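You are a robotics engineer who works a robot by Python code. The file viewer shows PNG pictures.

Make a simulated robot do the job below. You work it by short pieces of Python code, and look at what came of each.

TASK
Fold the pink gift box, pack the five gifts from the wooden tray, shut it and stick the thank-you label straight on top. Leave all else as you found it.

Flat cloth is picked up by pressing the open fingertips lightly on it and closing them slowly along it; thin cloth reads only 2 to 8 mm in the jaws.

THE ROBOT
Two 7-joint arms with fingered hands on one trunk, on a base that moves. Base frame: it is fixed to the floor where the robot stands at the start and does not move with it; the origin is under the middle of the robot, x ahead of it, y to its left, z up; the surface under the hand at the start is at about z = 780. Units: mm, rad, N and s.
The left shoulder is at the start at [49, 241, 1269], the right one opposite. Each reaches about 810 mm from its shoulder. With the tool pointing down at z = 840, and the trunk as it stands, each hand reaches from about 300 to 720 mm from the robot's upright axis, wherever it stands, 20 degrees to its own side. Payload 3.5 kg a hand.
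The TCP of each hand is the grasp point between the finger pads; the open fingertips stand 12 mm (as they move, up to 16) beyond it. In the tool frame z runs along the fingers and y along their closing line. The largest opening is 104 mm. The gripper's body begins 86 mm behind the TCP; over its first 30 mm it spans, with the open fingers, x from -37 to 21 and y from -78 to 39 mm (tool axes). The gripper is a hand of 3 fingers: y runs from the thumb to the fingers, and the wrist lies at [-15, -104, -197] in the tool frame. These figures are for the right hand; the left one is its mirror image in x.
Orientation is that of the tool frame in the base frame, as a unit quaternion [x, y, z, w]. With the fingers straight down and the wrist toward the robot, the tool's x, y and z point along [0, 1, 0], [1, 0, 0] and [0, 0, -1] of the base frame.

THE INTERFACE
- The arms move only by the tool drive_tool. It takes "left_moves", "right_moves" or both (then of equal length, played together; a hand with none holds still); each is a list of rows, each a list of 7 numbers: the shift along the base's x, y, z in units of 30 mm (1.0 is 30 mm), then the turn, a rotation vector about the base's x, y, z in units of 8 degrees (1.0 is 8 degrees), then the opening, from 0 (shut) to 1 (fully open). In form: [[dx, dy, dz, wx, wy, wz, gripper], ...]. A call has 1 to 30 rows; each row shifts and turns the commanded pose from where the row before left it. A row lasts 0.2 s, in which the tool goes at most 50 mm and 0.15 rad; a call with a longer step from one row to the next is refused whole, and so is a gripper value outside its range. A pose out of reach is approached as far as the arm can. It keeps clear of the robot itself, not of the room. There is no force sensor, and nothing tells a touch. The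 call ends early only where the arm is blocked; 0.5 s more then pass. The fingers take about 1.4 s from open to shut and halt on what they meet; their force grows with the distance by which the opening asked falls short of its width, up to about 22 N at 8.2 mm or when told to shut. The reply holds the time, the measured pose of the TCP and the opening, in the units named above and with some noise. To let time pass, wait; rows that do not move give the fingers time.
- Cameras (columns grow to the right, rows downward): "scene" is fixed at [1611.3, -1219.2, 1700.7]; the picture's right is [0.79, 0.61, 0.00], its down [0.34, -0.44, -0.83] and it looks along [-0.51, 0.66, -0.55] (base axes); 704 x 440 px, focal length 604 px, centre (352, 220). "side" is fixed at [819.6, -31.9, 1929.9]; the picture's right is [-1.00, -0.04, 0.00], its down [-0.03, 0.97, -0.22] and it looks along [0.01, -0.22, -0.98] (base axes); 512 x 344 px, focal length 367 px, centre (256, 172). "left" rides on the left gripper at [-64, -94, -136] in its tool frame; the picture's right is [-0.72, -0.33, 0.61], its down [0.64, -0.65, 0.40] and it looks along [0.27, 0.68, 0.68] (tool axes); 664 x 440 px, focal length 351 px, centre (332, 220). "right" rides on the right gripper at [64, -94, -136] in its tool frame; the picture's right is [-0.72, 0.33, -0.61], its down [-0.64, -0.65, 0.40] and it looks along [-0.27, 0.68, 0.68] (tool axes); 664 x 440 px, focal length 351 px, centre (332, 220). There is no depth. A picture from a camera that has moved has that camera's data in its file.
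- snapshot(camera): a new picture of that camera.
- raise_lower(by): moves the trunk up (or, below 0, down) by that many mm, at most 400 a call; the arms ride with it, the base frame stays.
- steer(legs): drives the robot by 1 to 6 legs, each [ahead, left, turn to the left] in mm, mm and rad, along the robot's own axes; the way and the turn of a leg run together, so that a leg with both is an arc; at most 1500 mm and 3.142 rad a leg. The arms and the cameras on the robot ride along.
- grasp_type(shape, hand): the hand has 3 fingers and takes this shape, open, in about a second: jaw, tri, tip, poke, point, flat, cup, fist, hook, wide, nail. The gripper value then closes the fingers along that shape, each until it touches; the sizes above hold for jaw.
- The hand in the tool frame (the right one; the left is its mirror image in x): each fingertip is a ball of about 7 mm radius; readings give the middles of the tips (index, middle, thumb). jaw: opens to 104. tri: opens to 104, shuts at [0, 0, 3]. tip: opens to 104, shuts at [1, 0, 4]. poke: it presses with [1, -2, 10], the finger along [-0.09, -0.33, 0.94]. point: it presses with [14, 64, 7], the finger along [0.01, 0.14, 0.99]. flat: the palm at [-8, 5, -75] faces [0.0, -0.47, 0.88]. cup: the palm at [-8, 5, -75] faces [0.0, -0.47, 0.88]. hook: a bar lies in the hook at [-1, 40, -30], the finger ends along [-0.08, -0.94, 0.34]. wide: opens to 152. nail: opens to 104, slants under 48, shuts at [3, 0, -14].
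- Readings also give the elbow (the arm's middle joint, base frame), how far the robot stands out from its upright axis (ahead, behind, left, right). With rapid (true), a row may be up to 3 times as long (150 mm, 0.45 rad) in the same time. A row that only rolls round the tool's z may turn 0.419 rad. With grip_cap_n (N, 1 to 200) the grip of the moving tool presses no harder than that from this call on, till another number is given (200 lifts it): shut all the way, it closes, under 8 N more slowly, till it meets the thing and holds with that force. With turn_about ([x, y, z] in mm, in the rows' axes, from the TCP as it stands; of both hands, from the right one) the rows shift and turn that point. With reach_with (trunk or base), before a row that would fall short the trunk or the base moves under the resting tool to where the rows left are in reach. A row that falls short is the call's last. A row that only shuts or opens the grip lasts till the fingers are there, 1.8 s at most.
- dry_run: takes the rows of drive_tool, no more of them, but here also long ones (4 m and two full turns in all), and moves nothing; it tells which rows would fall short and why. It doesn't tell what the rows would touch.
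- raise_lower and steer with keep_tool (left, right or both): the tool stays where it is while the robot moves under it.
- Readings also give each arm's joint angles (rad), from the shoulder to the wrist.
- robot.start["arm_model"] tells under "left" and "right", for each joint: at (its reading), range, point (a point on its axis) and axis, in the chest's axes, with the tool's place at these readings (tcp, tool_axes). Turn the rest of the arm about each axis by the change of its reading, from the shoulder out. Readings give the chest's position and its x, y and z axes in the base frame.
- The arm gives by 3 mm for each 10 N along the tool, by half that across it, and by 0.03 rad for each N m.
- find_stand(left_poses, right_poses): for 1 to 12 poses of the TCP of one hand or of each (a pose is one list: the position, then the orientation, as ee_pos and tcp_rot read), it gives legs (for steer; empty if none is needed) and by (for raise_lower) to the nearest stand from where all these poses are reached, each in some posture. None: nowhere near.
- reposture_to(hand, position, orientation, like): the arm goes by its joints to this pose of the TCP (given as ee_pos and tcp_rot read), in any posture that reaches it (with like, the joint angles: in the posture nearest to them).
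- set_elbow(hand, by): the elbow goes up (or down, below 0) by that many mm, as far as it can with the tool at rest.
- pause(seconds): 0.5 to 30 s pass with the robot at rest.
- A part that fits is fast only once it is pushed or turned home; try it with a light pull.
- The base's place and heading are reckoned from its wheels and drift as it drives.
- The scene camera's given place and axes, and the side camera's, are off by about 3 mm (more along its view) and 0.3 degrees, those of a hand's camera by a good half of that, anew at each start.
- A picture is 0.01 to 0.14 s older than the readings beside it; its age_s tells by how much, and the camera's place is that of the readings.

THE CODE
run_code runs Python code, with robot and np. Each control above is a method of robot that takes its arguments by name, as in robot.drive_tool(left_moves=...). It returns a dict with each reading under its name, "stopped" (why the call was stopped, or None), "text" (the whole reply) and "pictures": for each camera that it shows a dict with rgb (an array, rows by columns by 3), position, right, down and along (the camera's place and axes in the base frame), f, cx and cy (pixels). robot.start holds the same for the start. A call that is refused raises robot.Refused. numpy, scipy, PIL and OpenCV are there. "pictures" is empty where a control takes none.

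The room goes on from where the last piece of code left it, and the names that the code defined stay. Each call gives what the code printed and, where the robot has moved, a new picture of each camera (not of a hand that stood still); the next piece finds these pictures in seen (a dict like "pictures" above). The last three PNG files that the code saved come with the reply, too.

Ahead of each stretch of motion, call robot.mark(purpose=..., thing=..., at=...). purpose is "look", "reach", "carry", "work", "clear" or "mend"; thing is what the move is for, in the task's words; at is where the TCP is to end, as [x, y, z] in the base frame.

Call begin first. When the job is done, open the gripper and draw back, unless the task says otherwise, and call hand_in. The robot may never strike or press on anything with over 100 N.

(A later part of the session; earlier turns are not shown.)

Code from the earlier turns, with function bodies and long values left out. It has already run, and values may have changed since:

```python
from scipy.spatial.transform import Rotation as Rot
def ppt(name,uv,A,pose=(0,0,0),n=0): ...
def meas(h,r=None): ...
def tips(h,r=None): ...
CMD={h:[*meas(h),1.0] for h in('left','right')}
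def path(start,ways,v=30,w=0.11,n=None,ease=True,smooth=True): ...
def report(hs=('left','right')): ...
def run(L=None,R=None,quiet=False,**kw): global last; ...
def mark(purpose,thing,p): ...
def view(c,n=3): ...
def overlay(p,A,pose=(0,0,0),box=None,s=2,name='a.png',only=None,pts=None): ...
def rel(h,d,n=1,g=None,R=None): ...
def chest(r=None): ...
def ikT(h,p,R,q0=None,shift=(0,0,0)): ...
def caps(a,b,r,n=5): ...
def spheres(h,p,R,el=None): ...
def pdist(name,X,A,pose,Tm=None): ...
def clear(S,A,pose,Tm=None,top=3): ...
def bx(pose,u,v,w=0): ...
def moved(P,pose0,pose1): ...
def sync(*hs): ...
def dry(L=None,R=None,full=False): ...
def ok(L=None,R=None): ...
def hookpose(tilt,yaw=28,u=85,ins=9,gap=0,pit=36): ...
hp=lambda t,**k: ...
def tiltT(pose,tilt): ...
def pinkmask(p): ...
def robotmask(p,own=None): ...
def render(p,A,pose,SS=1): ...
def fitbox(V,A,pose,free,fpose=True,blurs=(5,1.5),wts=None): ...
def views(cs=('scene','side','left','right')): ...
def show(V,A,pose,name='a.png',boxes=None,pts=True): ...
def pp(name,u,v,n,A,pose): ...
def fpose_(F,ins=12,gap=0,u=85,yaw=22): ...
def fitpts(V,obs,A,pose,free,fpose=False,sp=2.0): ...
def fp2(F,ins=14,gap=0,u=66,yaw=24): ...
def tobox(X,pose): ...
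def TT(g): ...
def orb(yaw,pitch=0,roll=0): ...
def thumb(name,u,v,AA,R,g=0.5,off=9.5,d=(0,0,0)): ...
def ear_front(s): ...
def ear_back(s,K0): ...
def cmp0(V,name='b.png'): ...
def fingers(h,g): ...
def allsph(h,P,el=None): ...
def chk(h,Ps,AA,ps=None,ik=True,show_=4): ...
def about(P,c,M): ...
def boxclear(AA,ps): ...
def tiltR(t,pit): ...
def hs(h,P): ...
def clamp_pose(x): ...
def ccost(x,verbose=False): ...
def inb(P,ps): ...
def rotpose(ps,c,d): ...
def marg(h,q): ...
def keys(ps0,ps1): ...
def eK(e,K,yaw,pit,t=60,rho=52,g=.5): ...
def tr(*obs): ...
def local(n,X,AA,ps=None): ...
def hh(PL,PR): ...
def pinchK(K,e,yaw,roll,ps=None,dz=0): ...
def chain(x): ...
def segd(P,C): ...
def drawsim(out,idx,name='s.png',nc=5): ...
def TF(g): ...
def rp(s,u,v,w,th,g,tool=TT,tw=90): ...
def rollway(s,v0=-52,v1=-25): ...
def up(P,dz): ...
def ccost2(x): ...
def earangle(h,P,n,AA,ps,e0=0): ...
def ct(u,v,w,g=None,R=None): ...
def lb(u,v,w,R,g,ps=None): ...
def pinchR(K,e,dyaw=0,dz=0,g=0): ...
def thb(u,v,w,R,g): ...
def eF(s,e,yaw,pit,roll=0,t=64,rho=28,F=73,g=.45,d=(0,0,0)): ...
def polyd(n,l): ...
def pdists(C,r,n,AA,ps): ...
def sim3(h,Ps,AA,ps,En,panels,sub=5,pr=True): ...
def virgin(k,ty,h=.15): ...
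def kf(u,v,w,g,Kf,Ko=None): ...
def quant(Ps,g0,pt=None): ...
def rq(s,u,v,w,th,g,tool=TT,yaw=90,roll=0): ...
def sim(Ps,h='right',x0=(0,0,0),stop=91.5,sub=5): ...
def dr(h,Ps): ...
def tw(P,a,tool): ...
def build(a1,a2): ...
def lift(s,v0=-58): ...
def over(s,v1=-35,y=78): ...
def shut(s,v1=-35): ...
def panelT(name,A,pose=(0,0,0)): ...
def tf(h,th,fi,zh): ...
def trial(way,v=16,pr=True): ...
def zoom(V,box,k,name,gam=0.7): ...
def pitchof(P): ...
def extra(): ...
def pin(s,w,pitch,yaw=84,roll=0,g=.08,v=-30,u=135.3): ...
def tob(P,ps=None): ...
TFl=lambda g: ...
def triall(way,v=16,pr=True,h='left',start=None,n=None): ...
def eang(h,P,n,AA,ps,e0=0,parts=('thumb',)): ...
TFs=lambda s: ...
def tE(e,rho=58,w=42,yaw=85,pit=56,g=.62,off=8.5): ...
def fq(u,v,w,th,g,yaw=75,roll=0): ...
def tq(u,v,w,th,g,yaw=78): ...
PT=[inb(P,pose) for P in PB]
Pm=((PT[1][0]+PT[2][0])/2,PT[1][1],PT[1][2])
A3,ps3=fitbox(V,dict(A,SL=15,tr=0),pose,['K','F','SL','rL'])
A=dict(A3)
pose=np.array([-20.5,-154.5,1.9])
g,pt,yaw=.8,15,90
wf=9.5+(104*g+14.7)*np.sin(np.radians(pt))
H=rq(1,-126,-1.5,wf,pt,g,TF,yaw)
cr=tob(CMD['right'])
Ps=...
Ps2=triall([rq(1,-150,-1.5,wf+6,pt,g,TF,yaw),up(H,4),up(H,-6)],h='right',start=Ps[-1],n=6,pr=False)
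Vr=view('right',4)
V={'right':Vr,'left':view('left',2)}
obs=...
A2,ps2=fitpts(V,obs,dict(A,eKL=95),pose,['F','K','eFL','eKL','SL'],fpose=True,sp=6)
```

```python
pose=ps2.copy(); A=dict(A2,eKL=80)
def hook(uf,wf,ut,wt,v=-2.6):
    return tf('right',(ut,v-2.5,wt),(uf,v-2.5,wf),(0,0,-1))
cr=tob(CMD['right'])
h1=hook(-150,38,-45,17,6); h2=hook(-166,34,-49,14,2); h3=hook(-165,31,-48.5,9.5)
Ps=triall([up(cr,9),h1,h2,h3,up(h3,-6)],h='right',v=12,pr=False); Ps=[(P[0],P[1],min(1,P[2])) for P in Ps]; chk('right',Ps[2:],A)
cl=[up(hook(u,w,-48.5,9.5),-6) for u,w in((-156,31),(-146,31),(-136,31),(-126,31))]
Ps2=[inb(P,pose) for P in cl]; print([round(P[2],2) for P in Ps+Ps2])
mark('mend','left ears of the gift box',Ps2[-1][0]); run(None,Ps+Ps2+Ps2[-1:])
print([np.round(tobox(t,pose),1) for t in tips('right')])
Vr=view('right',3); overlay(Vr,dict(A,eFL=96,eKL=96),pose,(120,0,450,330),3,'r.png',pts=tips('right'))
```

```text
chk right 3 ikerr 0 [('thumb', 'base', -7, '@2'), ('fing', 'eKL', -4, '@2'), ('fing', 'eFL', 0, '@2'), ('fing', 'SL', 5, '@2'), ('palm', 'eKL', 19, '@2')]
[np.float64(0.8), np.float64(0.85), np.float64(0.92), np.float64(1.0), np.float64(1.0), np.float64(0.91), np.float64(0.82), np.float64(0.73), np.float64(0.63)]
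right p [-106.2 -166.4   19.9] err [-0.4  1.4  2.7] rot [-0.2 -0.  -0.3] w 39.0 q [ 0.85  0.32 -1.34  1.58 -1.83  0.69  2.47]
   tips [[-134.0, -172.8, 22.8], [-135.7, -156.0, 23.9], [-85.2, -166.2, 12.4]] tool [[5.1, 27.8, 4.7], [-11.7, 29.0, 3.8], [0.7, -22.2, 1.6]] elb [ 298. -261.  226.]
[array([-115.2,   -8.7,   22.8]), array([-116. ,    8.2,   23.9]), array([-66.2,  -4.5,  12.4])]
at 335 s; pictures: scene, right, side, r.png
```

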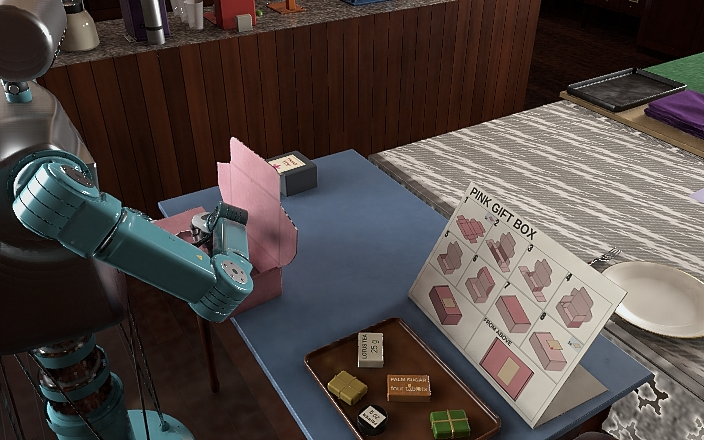

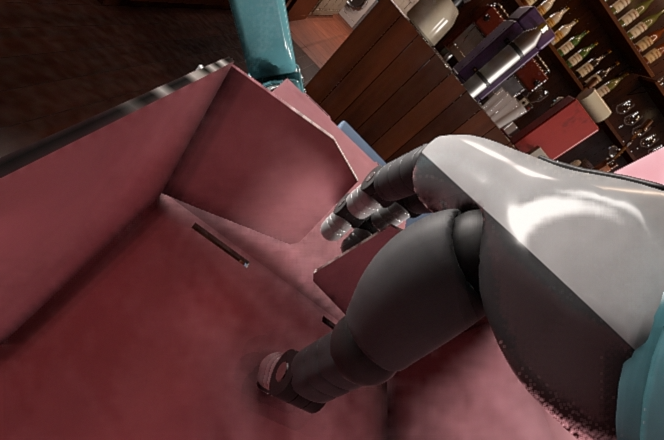

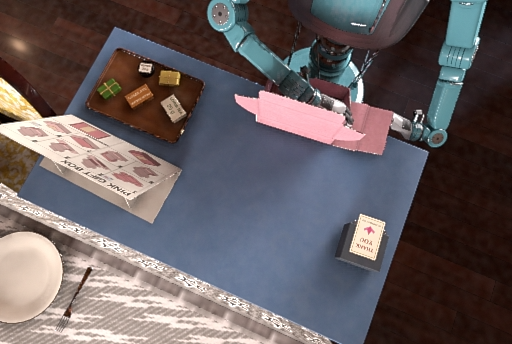

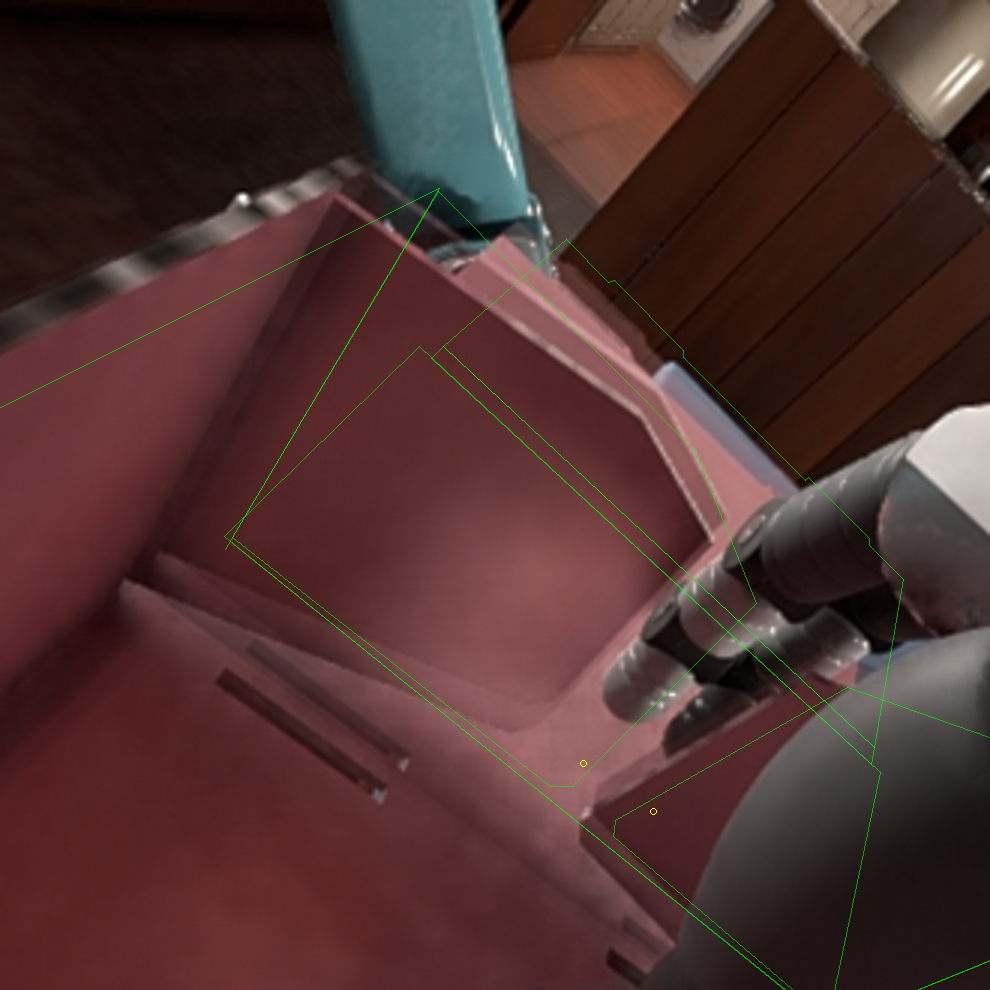

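```python
last=robot.pause(seconds=0.5); report()
V=views(); A3,ps3=fitbox(V,dict(A,SL=14,eKL=95),pose+[15,-3,3],['K','F','SL'])
print([np.round(tobox(t,ps3),1) for t in tips('right')],[np.round(tobox(t,ps3),1) for t in tips('left')])
show(V,A3,ps3,boxes={'scene':(100,60,420,380)})
```

```text
left p [-221.4 -228.6  -43.4] err [0.1 0.6 1.1] rot [-0.  -0.2 -0.4] w 25.4 q [ 0.07  0.4  -0.05  0.84  2.21 -1.7  -2.28]
   tips [[-207.6, -230.6, -27.5], [-212.1, -214.5, -27.7], [-228.2, -230.2, -63.9]] tool [[-5.8, 20.0, 3.8], [10.9, 19.9, 4.1], [0.4, -21.4, 3.4]] elb [-366. -455.  158.]
right p [-109.1 -166.6   25.4] err [-3.3  1.2  8.2] rot [-0.1 -0.6 -0.1] w 70.0 q [ 0.86  0.32 -1.35  1.59 -1.85  0.71  2.5 ]
   tips [[-148.5, -174.7, 32.1], [-149.0, -157.6, 31.9], [-65.3, -165.7, 11.5]] tool [[6.2, 40.1, 3.7], [-10.9, 39.7, 3.8], [1.2, -45.9, 2.2]] elb [ 296. -259.  223.]
pose [   4.1 -159.4    4.8] {'K': 85.1, 'lid': 0.0, 'F': 84.7, 'tuck': 0.7, 'eFL': 72.4, 'eFR': 90.0, 'eKR': 90.0, 'eKL': 95.0, 'dL': 3.5, 'dR': 0.0, 'SR': 90.0, 'tl': 0.0, 'rR': 85.0, 'IR': 95.0, 'SL': 12.1, 'tr': 0.0, 'rL': 0.0}
[array([-153.3,   -2.6,   32.1]), array([-152.4,   14.4,   31.9]), array([-69.7,  -0.6,  11.5])] [array([-216.9,  -53.4,  -27.5]), array([-220. ,  -37. ,  -27.7]), array([-237.4,  -51.3,  -63.9])]
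at 336 s; pictures: scene, side, a.png, l.png, r.png
```

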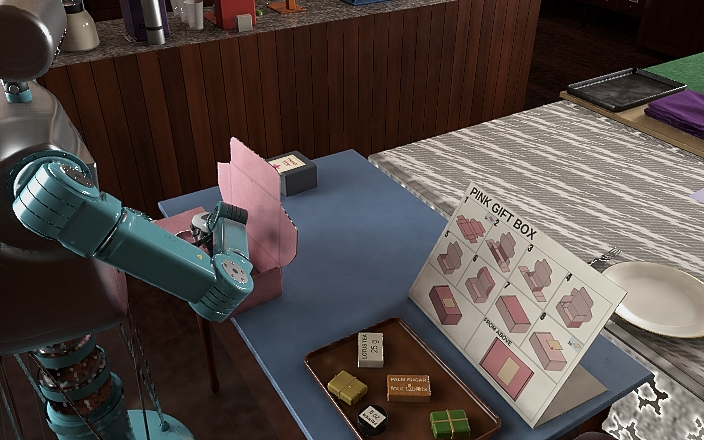

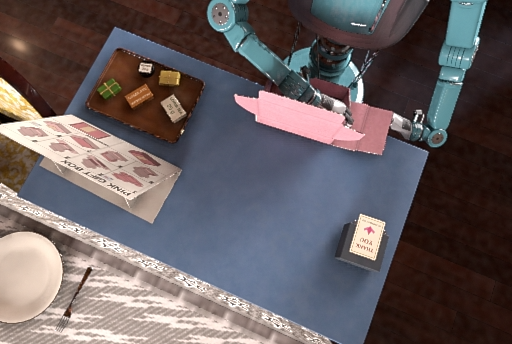

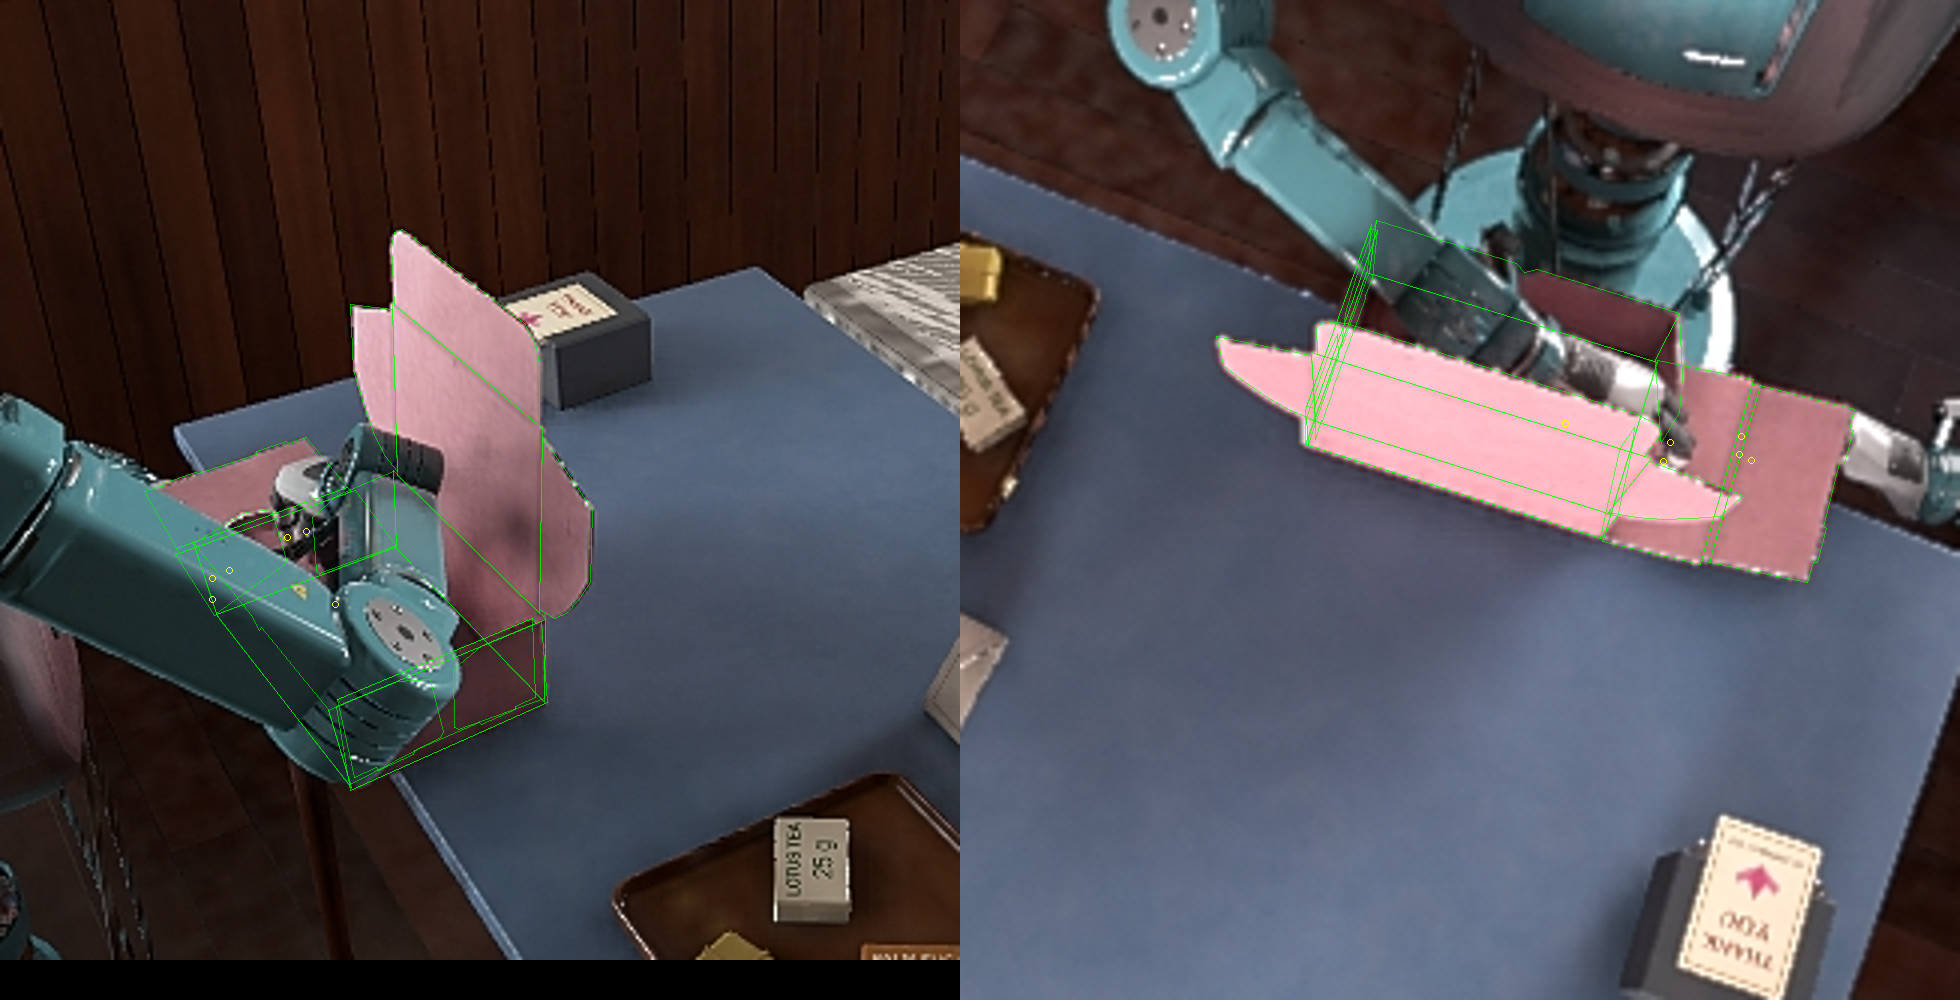

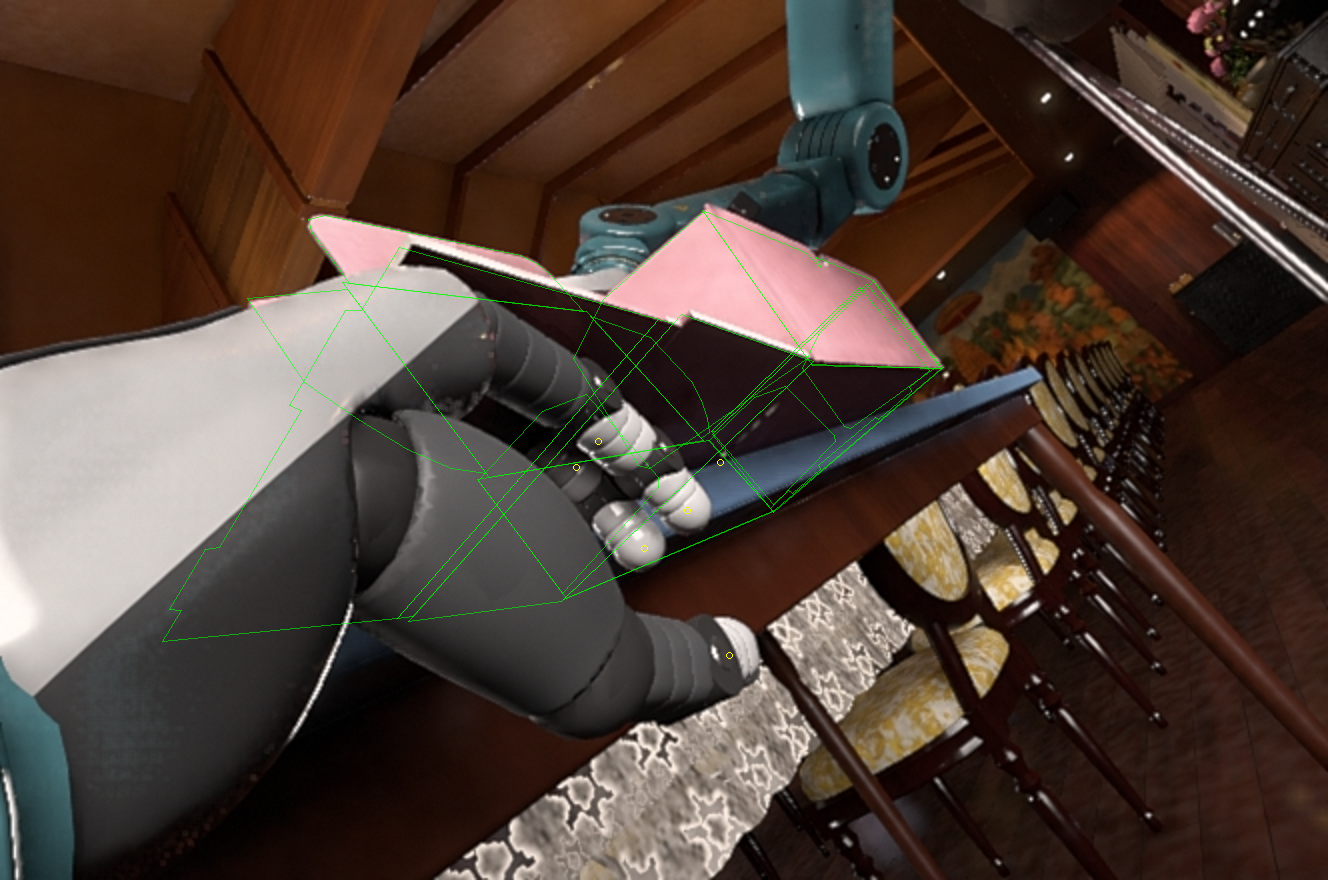

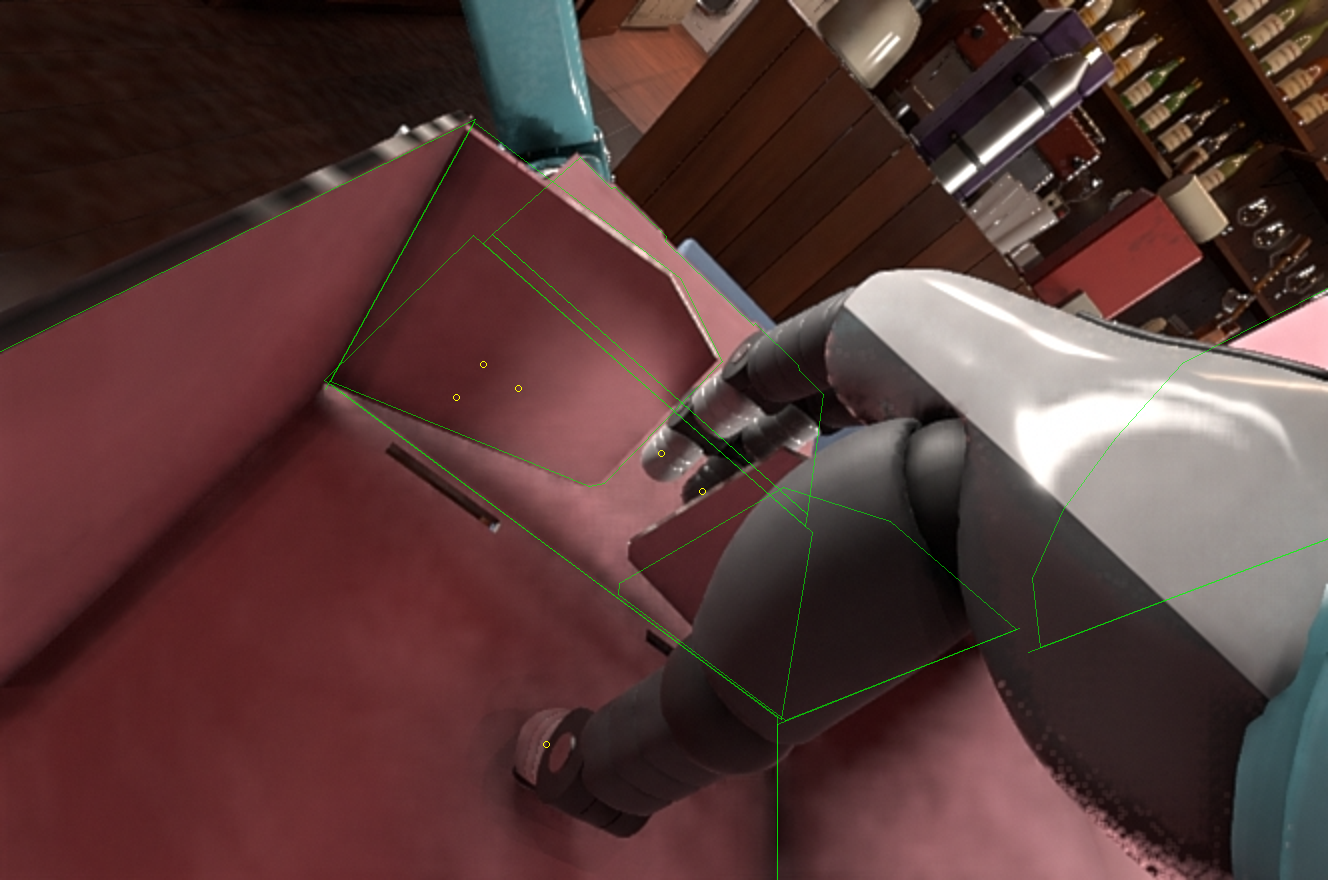

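```python
pose=ps3.copy(); A=dict(A3,eKL=80)
g=CMD['right'][2]; d=104*g+14.7; pt=np.degrees(np.arcsin(25.5/d))
def HK(u,v,dw): return up(rq(1,u,v,35,pt,g,TF,90),dw)
cr=tob(CMD['right'])
Ps=triall([up(cr,13),HK(-162,4,7),HK(-163,-3.4,5)],h='right',n=5,pr=False); Ps=[(P[0],P[1],g) for P in Ps]; chk('right',Ps[1:],A)
mark('mend','left ears of the gift box',Ps[-1][0]); run(None,Ps)
V={'right':view('right',3),'side':view('side',2),'scene':view('scene',2),'left':view('left',1)}
A3,ps3=fitbox(V,A,pose,['SL'])
print([np.round(tobox(t,ps3),1) for t in tips('right')])
overlay(V['right'],A3,ps3,(120,20,450,350),3,'r.png',pts=tips('right'))
```

```text
chk right 4 ikerr 0 [('fing', 'eFL', -2, '@0'), ('fing', 'eKL', 3, '@0'), ('thumb', 'base', 5, '@3'), ('palm', 'eKL', 24, '@2')]
right p [-119.1 -174.2   33.6] err [-0.2  1.3  2.4] rot [-0.2  0.1  0.1] w 64.5 q [ 0.84  0.3  -1.33  1.58 -1.77  0.69  2.4 ]
   tips [[-157.6, -183.7, 42.9], [-158.8, -166.6, 42.6], [-80.9, -171.2, 17.6]] tool [[6.2, 40.1, 3.7], [-10.9, 39.7, 3.8], [0.2, -41.4, 3.0]] elb [ 290. -260.  218.]
pose [   4.5 -160.     4.9] {'K': 85.1, 'lid': 0.0, 'F': 84.7, 'tuck': 0.7, 'eFL': 72.4, 'eFR': 90.0, 'eKR': 90.0, 'eKL': 80.0, 'dL': 3.5, 'dR': 0.0, 'SR': 90.0, 'tl': 0.0, 'rR': 85.0, 'IR': 95.0, 'SL': 12.2, 'tr': 0.0, 'rL': 0.0}
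[array([-163.6,   -9.8,   42.9]), array([-163.3,    7.3,   42.6]), array([-86.1,  -3.9,  17.6])]
at 337 s; pictures: scene, right, side, r.png
```

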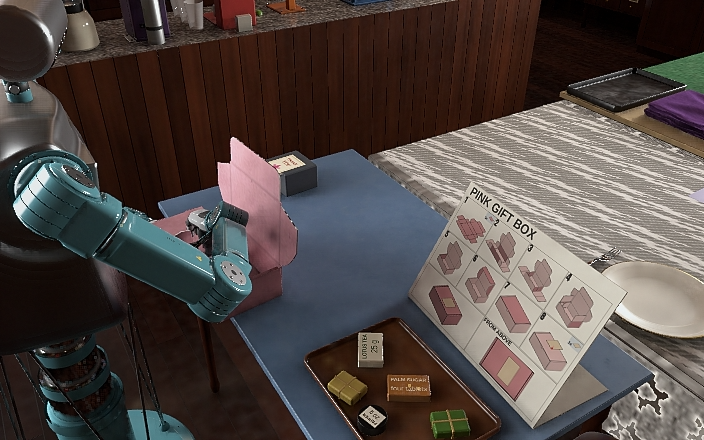

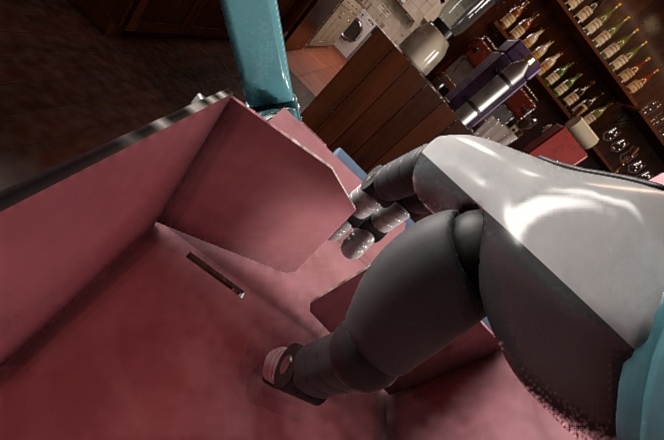

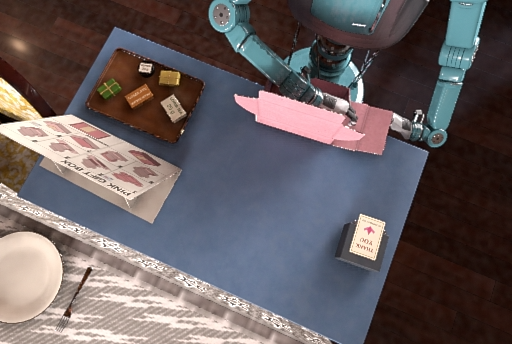

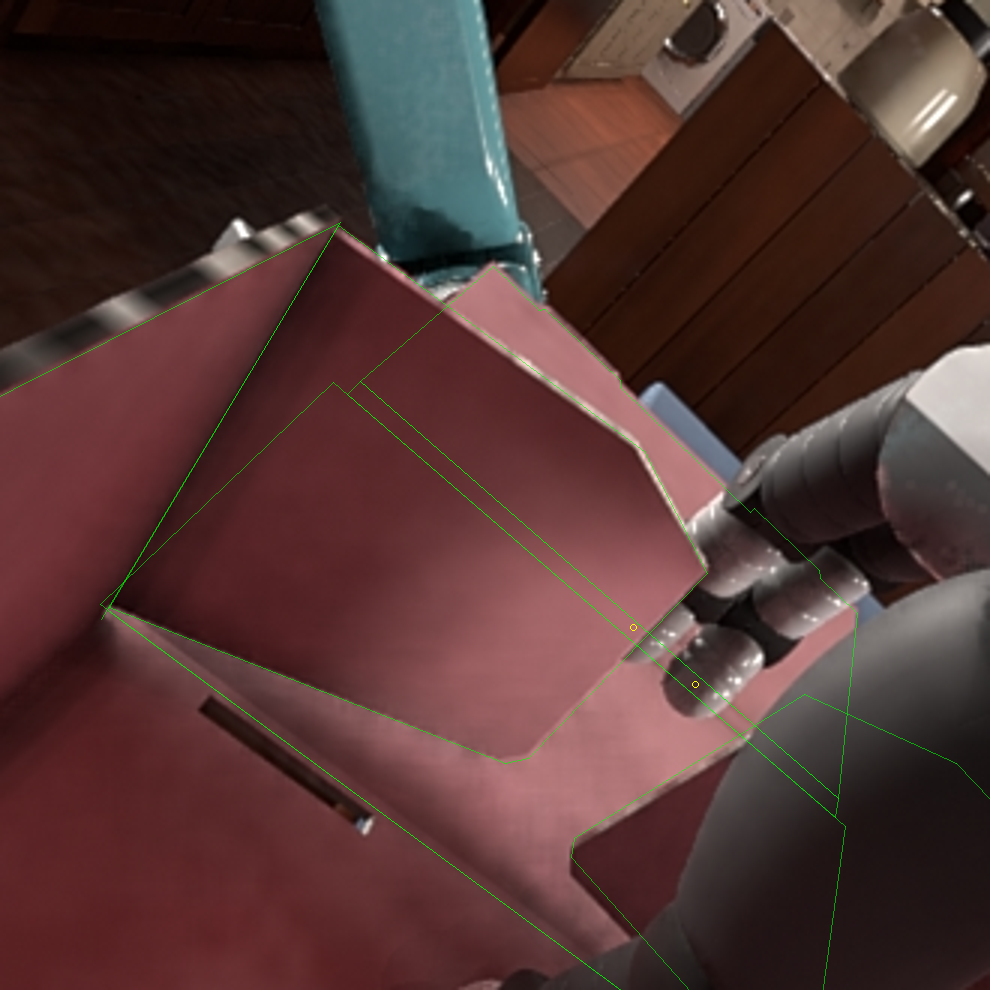

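```python
pose=ps3.copy()
cr=tob(CMD['right'])
def sh_(P,d): return (P[0]+np.array(d,float),P[1],P[2])
W=[sh_(cr,d) for d in[(1,-2.8,-3.5),(7,-3,-4),(14,-2.8,-4),(21,-2.5,-4),(28,-2.2,-4),(35,-2,-4.5),(36,-2,-11),(36,-2,-16)]]
Ps=[inb(P,pose) for P in W]
mark('work','left ears of the gift box',Ps[-1][0]); run(None,Ps)
V={'right':view('right',3),'side':view('side',2),'scene':view('scene',2),'left':view('left',1)}
A3,ps3=fitbox(V,dict(A,eFL=95,eKL=95),pose,['SL'])
print([np.round(tobox(t,ps3),1) for t in tips('right')])
overlay(V['right'],A3,ps3,(120,20,450,350),3,'r.png',pts=tips('right'))
```

```text
right p [ -82.  -169.1   27.3] err [ 0.8  5.4 12.1] rot [-0.1 -0.6 -0.2] w 63.5 q [ 0.84  0.41 -1.33  1.63 -1.7   0.69  2.33]
   tips [[-120.7, -178.4, 36.1], [-121.7, -161.3, 35.9], [-46.4, -167.6, 13.0]] tool [[6.2, 40.1, 3.7], [-10.9, 39.7, 3.8], [1.3, -38.3, 2.6]] elb [ 324. -267.  225.]
pose [   6.9 -154.1    5.8] {'K': 85.1, 'lid': 0.0, 'F': 84.7, 'tuck': 0.7, 'eFL': 95.0, 'eFR': 90.0, 'eKR': 90.0, 'eKL': 95.0, 'dL': 3.5, 'dR': 0.0, 'SR': 90.0, 'tl': 0.0, 'rR': 85.0, 'IR': 95.0, 'SL': 11.2, 'tr': 0.0, 'rL': 0.0}
[array([-129.5,  -11.2,   36.1]), array([-128.7,    5.9,   35.9]), array([-54.4,  -8. ,  13. ])]
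at 339 s; pictures: scene, right, side, r.png
```

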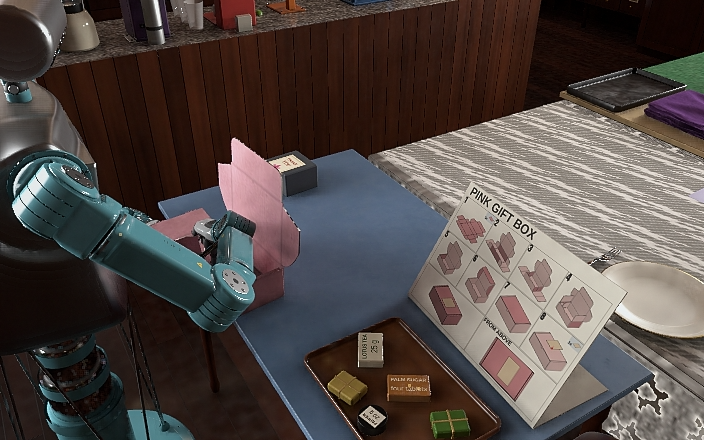

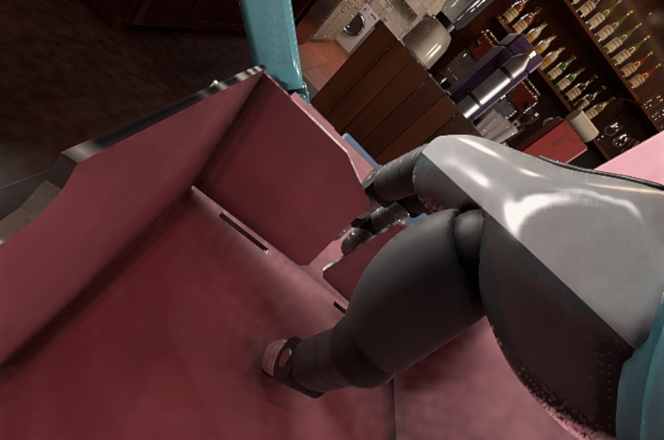

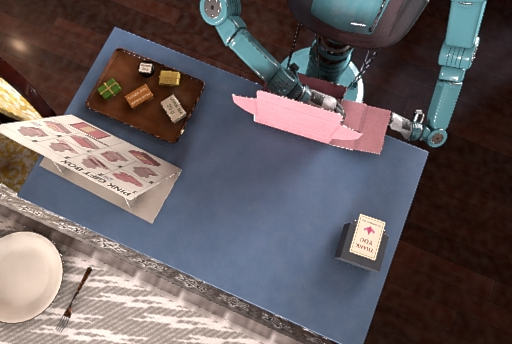

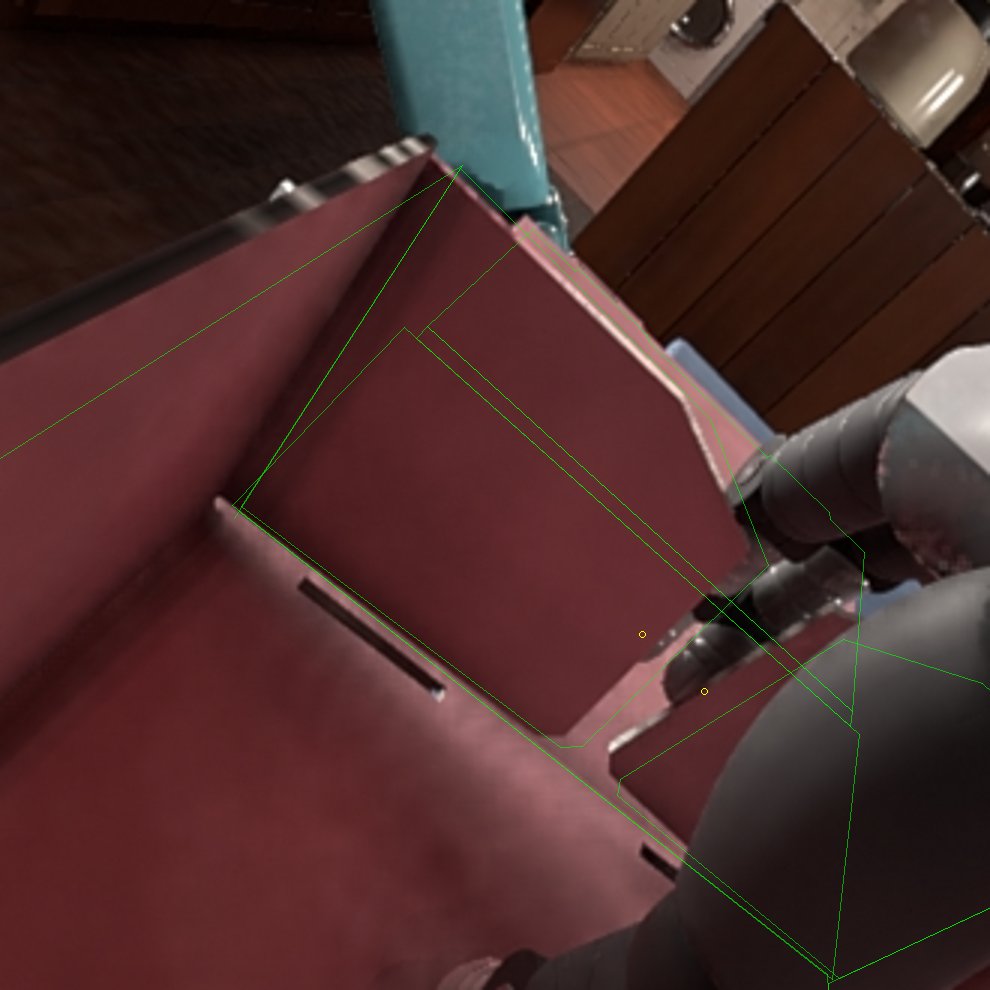

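```python
obs=[('right','F',(-125.5,-159.5),(264,70.7)),('right','base',(-128,-81.5),(194,186.7)),('right','base',(-122,-60),(221,214.3)),('right','base',(-122,-27),(267,251.7)),('right','base',(-122,27),(334.3,303.3))]
A2,ps2=fitpts(V,obs,A3,ps3,['F'],fpose=True,sp=4)
A4,ps4=fitbox({k:V[k] for k in('side','scene','left')},dict(A3),ps2,['SL'])
overlay(V['left'],A4,ps4,None,2,'l.png',pts=tips('left'))
print([np.round(tobox(t,ps2),1) for t in tips('right')],[np.round(tobox(t,ps2),1) for t in tips('left')])
```

```text
pose [   7.  -156.9    6.4] {'K': 85.1, 'lid': 0.0, 'F': 84.5, 'tuck': 0.7, 'eFL': 95.0, 'eFR': 90.0, 'eKR': 90.0, 'eKL': 95.0, 'dL': 3.5, 'dR': 0.0, 'SR': 90.0, 'tl': 0.0, 'rR': 85.0, 'IR': 95.0, 'SL': 11.2, 'tr': 0.0, 'rL': 0.0} res [ 0.9 -1.1 -0.3 -0.2  0.1  1.1  0.1 -0.  -0.2 -0.2  0.  -0.5  0.3 -0. ]
pose [   9.8 -158.2    5.2] {'K': 85.1, 'lid': 0.0, 'F': 84.7, 'tuck': 0.7, 'eFL': 95.0, 'eFR': 90.0, 'eKR': 90.0, 'eKL': 95.0, 'dL': 3.5, 'dR': 0.0, 'SR': 90.0, 'tl': 0.0, 'rR': 85.0, 'IR': 95.0, 'SL': 11.0, 'tr': 0.0, 'rL': 0.0}
[array([-129.3,   -7.1,   36.1]), array([-128.4,   10. ,   35.9]), array([-54.3,  -4.7,  13. ])] [array([-221.1,  -49.6,  -27.3]), array([-223.7,  -33.1,  -27.5]), array([-241.5,  -46.9,  -63.7])]
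at 339 s; pictures: l.png
```

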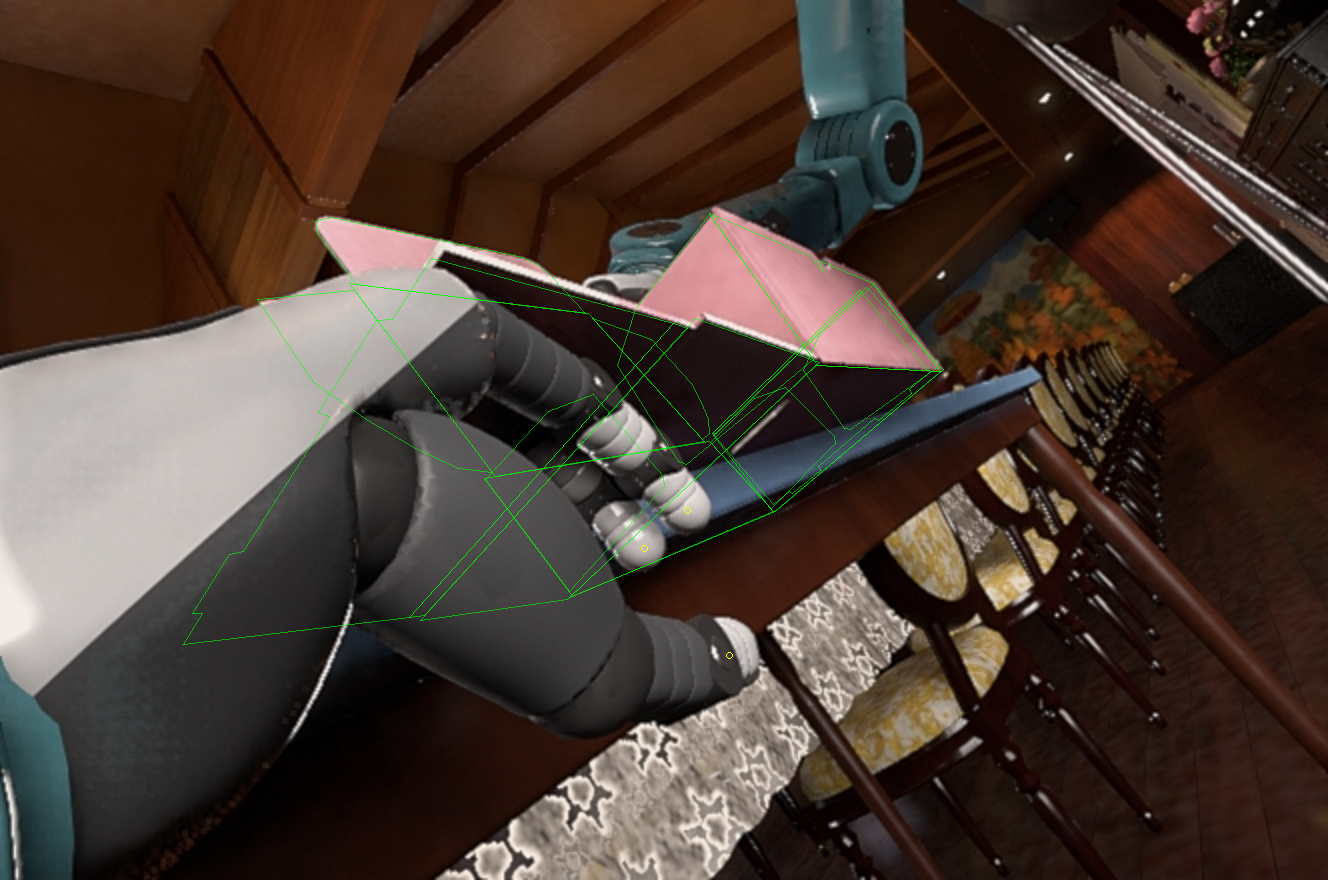

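```python
pose=np.array([8,-157.4,5.7]); A.update(SL=11,eFL=92,eKL=92,F=84.6,K=85)
v0=-52
lf=[fq(195,v0,-21,62,.25),fq(182,v0,4,62,.25),fq(170,v0,21,62,.25),fq(160,v0+2,40,62,.25,76),fq(153,v0+5,48,62,.25,77)]
cl=tob(CMD['left'])
PB=path(cl,lf,v=13,w=.1,ease=False); PB=[(P[0],P[1],.25) for P in PB]
out=sim(PB,'left',x0=(11,0,0)); print([o[0].round().astype(int).tolist() for o in out])
PT=[inb(P,pose) for P in PB]; chk('left',PT[:4],dict(A,SL=70),show_=2); print(dr('left',PT))
cur=up(CMD['right'],4); th=cur[0]+cur[1]@TT(cur[2])+[0,0,7]; ax=cur[1][:,0]
def rp(a):
    M=Rot.from_rotvec(-ax*np.radians(a)).as_matrix()
    if (M@cur[1])[2,1]<cur[1][2,1]: M=M.T
    return about(cur,th,M)
for a in (0,8,14,20):
    Q=up(rp(a),7); k,C,r=hs('right',Q); al=[x for x in range(20,91) if min(pdists(C,r,n,dict(A,SL=x),pose)[0].min() for n in('SL','rL','IL'))>0]
    print(a,round(pitchof(Q)),np.round(tobox(Q[0]+Q[1]@TF(Q[2]),pose)),max(al)); chk('right',[Q],dict(A,eFL=100,eKL=100),show_=4)
print(dr('right',[rp(a) for a in(0,5,10,15,20)]))
```

```text
[[12, 1, 0], [17, 0, 0], [23, 0, 0], [34, 0, 0], [44, 0, 0], [54, 0, 0], [63, 0, 0], [73, 0, 0], [81, 0, 0]]
 chk left 4 ikerr 0 [('fing', 'table', 19, '@0')]
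every row is in reach
0 18 [-131.   -5.   35.] 64
 chk right 1 ikerr 0 [('thumb', 'base', 0, '@0'), ('fing', 'eFL', 2, '@0'), ('fing', 'eKL', 6, '@0'), ('palm', 'eFL', 22, '@0'), ('cam', 'F', 28, '@0')]
8 26 [-128.   -5.   45.] 73
 chk right 1 ikerr 0 [('thumb', 'base', 0, '@0'), ('fing', 'eFL', 7, '@0'), ('fing', 'eKL', 8, '@0'), ('cam', 'F', 15, '@0')]
14 32 [-125.   -5.   53.] 79
 chk right 1 ikerr 0 [('thumb', 'base', 0, '@0'), ('fing', 'eFL', 3, '@0'), ('cam', 'F', 4, '@0'), ('fing', 'eKL', 5, '@0'), ('wrist', 'IR', 17, '@0'), ('fore', 'IR', 25, '@0')]
20 38 [-121.   -5.   60.] 85
 chk right 1 ikerr 0 [('cam', 'F', -8, '@0'), ('wrist', 'rR', -2, '@0'), ('fing', 'eFL', -1, '@0'), ('thumb', 'base', 0, '@0'), ('fing', 'eKL', 2, '@0'), ('fore', 'rR', 6, '@0')]
every row is in reach
at 339 s; pictures: scene, side
```

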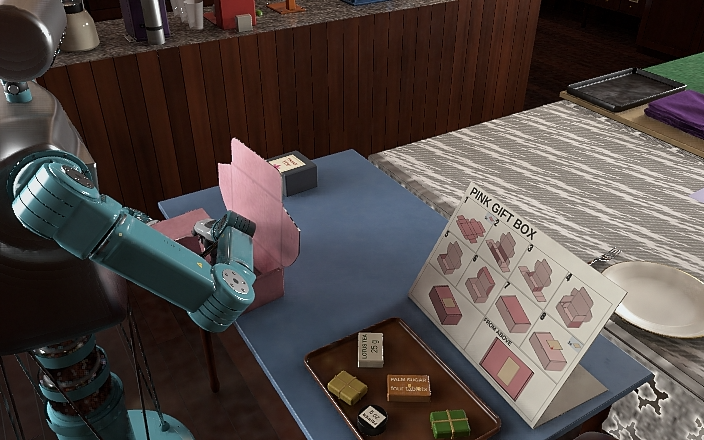

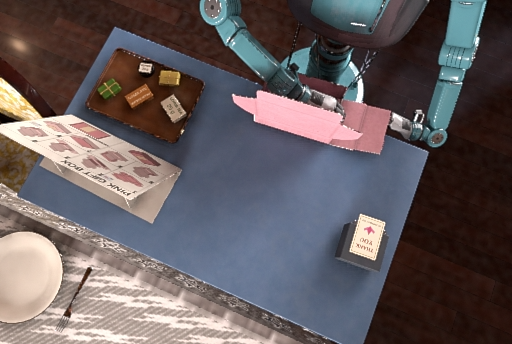

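```python
Rs=[cur]*4+[rp(a) for a in(3,6,9,11)]
mark('work','left side wall of the gift box',PT[7][0]); run(PT[:8],Rs)
V=views(); A3,ps3=fitbox(V,dict(A,SL=70),pose,['SL','tr'])
show(V,A3,ps3,boxes={'scene':(100,60,420,380)})
```

```text
left p [-157.7 -229.8   24.1] err [0.6 0.3 1.1] rot [-0.2  0.2  0.1] w 25.5 q [-0.2   0.36 -0.02  1.48  2.21 -1.35 -2.03]
   tips [[-143.7, -230.9, 39.9], [-150.3, -215.4, 40.1], [-164.5, -231.9, 3.6]] tool [[-5.8, 20.0, 3.8], [11.0, 19.7, 2.8], [0.4, -21.4, 3.4]] elb [-355. -532.  160.]
right p [ -79.  -172.    34.1] err [1.6 2.3 7.9] rot [ 0.1 -1.   0. ] w 65.2 q [ 0.72  0.44 -1.21  1.6  -1.42  0.65  1.98]
   tips [[-115.3, -181.2, 50.0], [-116.4, -164.2, 49.7], [-43.7, -169.2, 11.6]] tool [[6.2, 40.1, 3.7], [-10.9, 39.7, 3.8], [0.2, -41.8, 2.9]] elb [ 333. -295.  211.]
pose [  10.6 -158.2    5.4] {'K': 85.0, 'lid': 0.0, 'F': 84.6, 'tuck': 0.7, 'eFL': 92.0, 'eFR': 90.0, 'eKR': 90.0, 'eKL': 92.0, 'dL': 3.5, 'dR': 0.0, 'SR': 90.0, 'tl': 0.0, 'rR': 85.0, 'IR': 95.0, 'SL': 64.1, 'tr': -0.2, 'rL': 0.0}
at 341 s; pictures: scene, right, left, side, a.png, l.png, r.png
```

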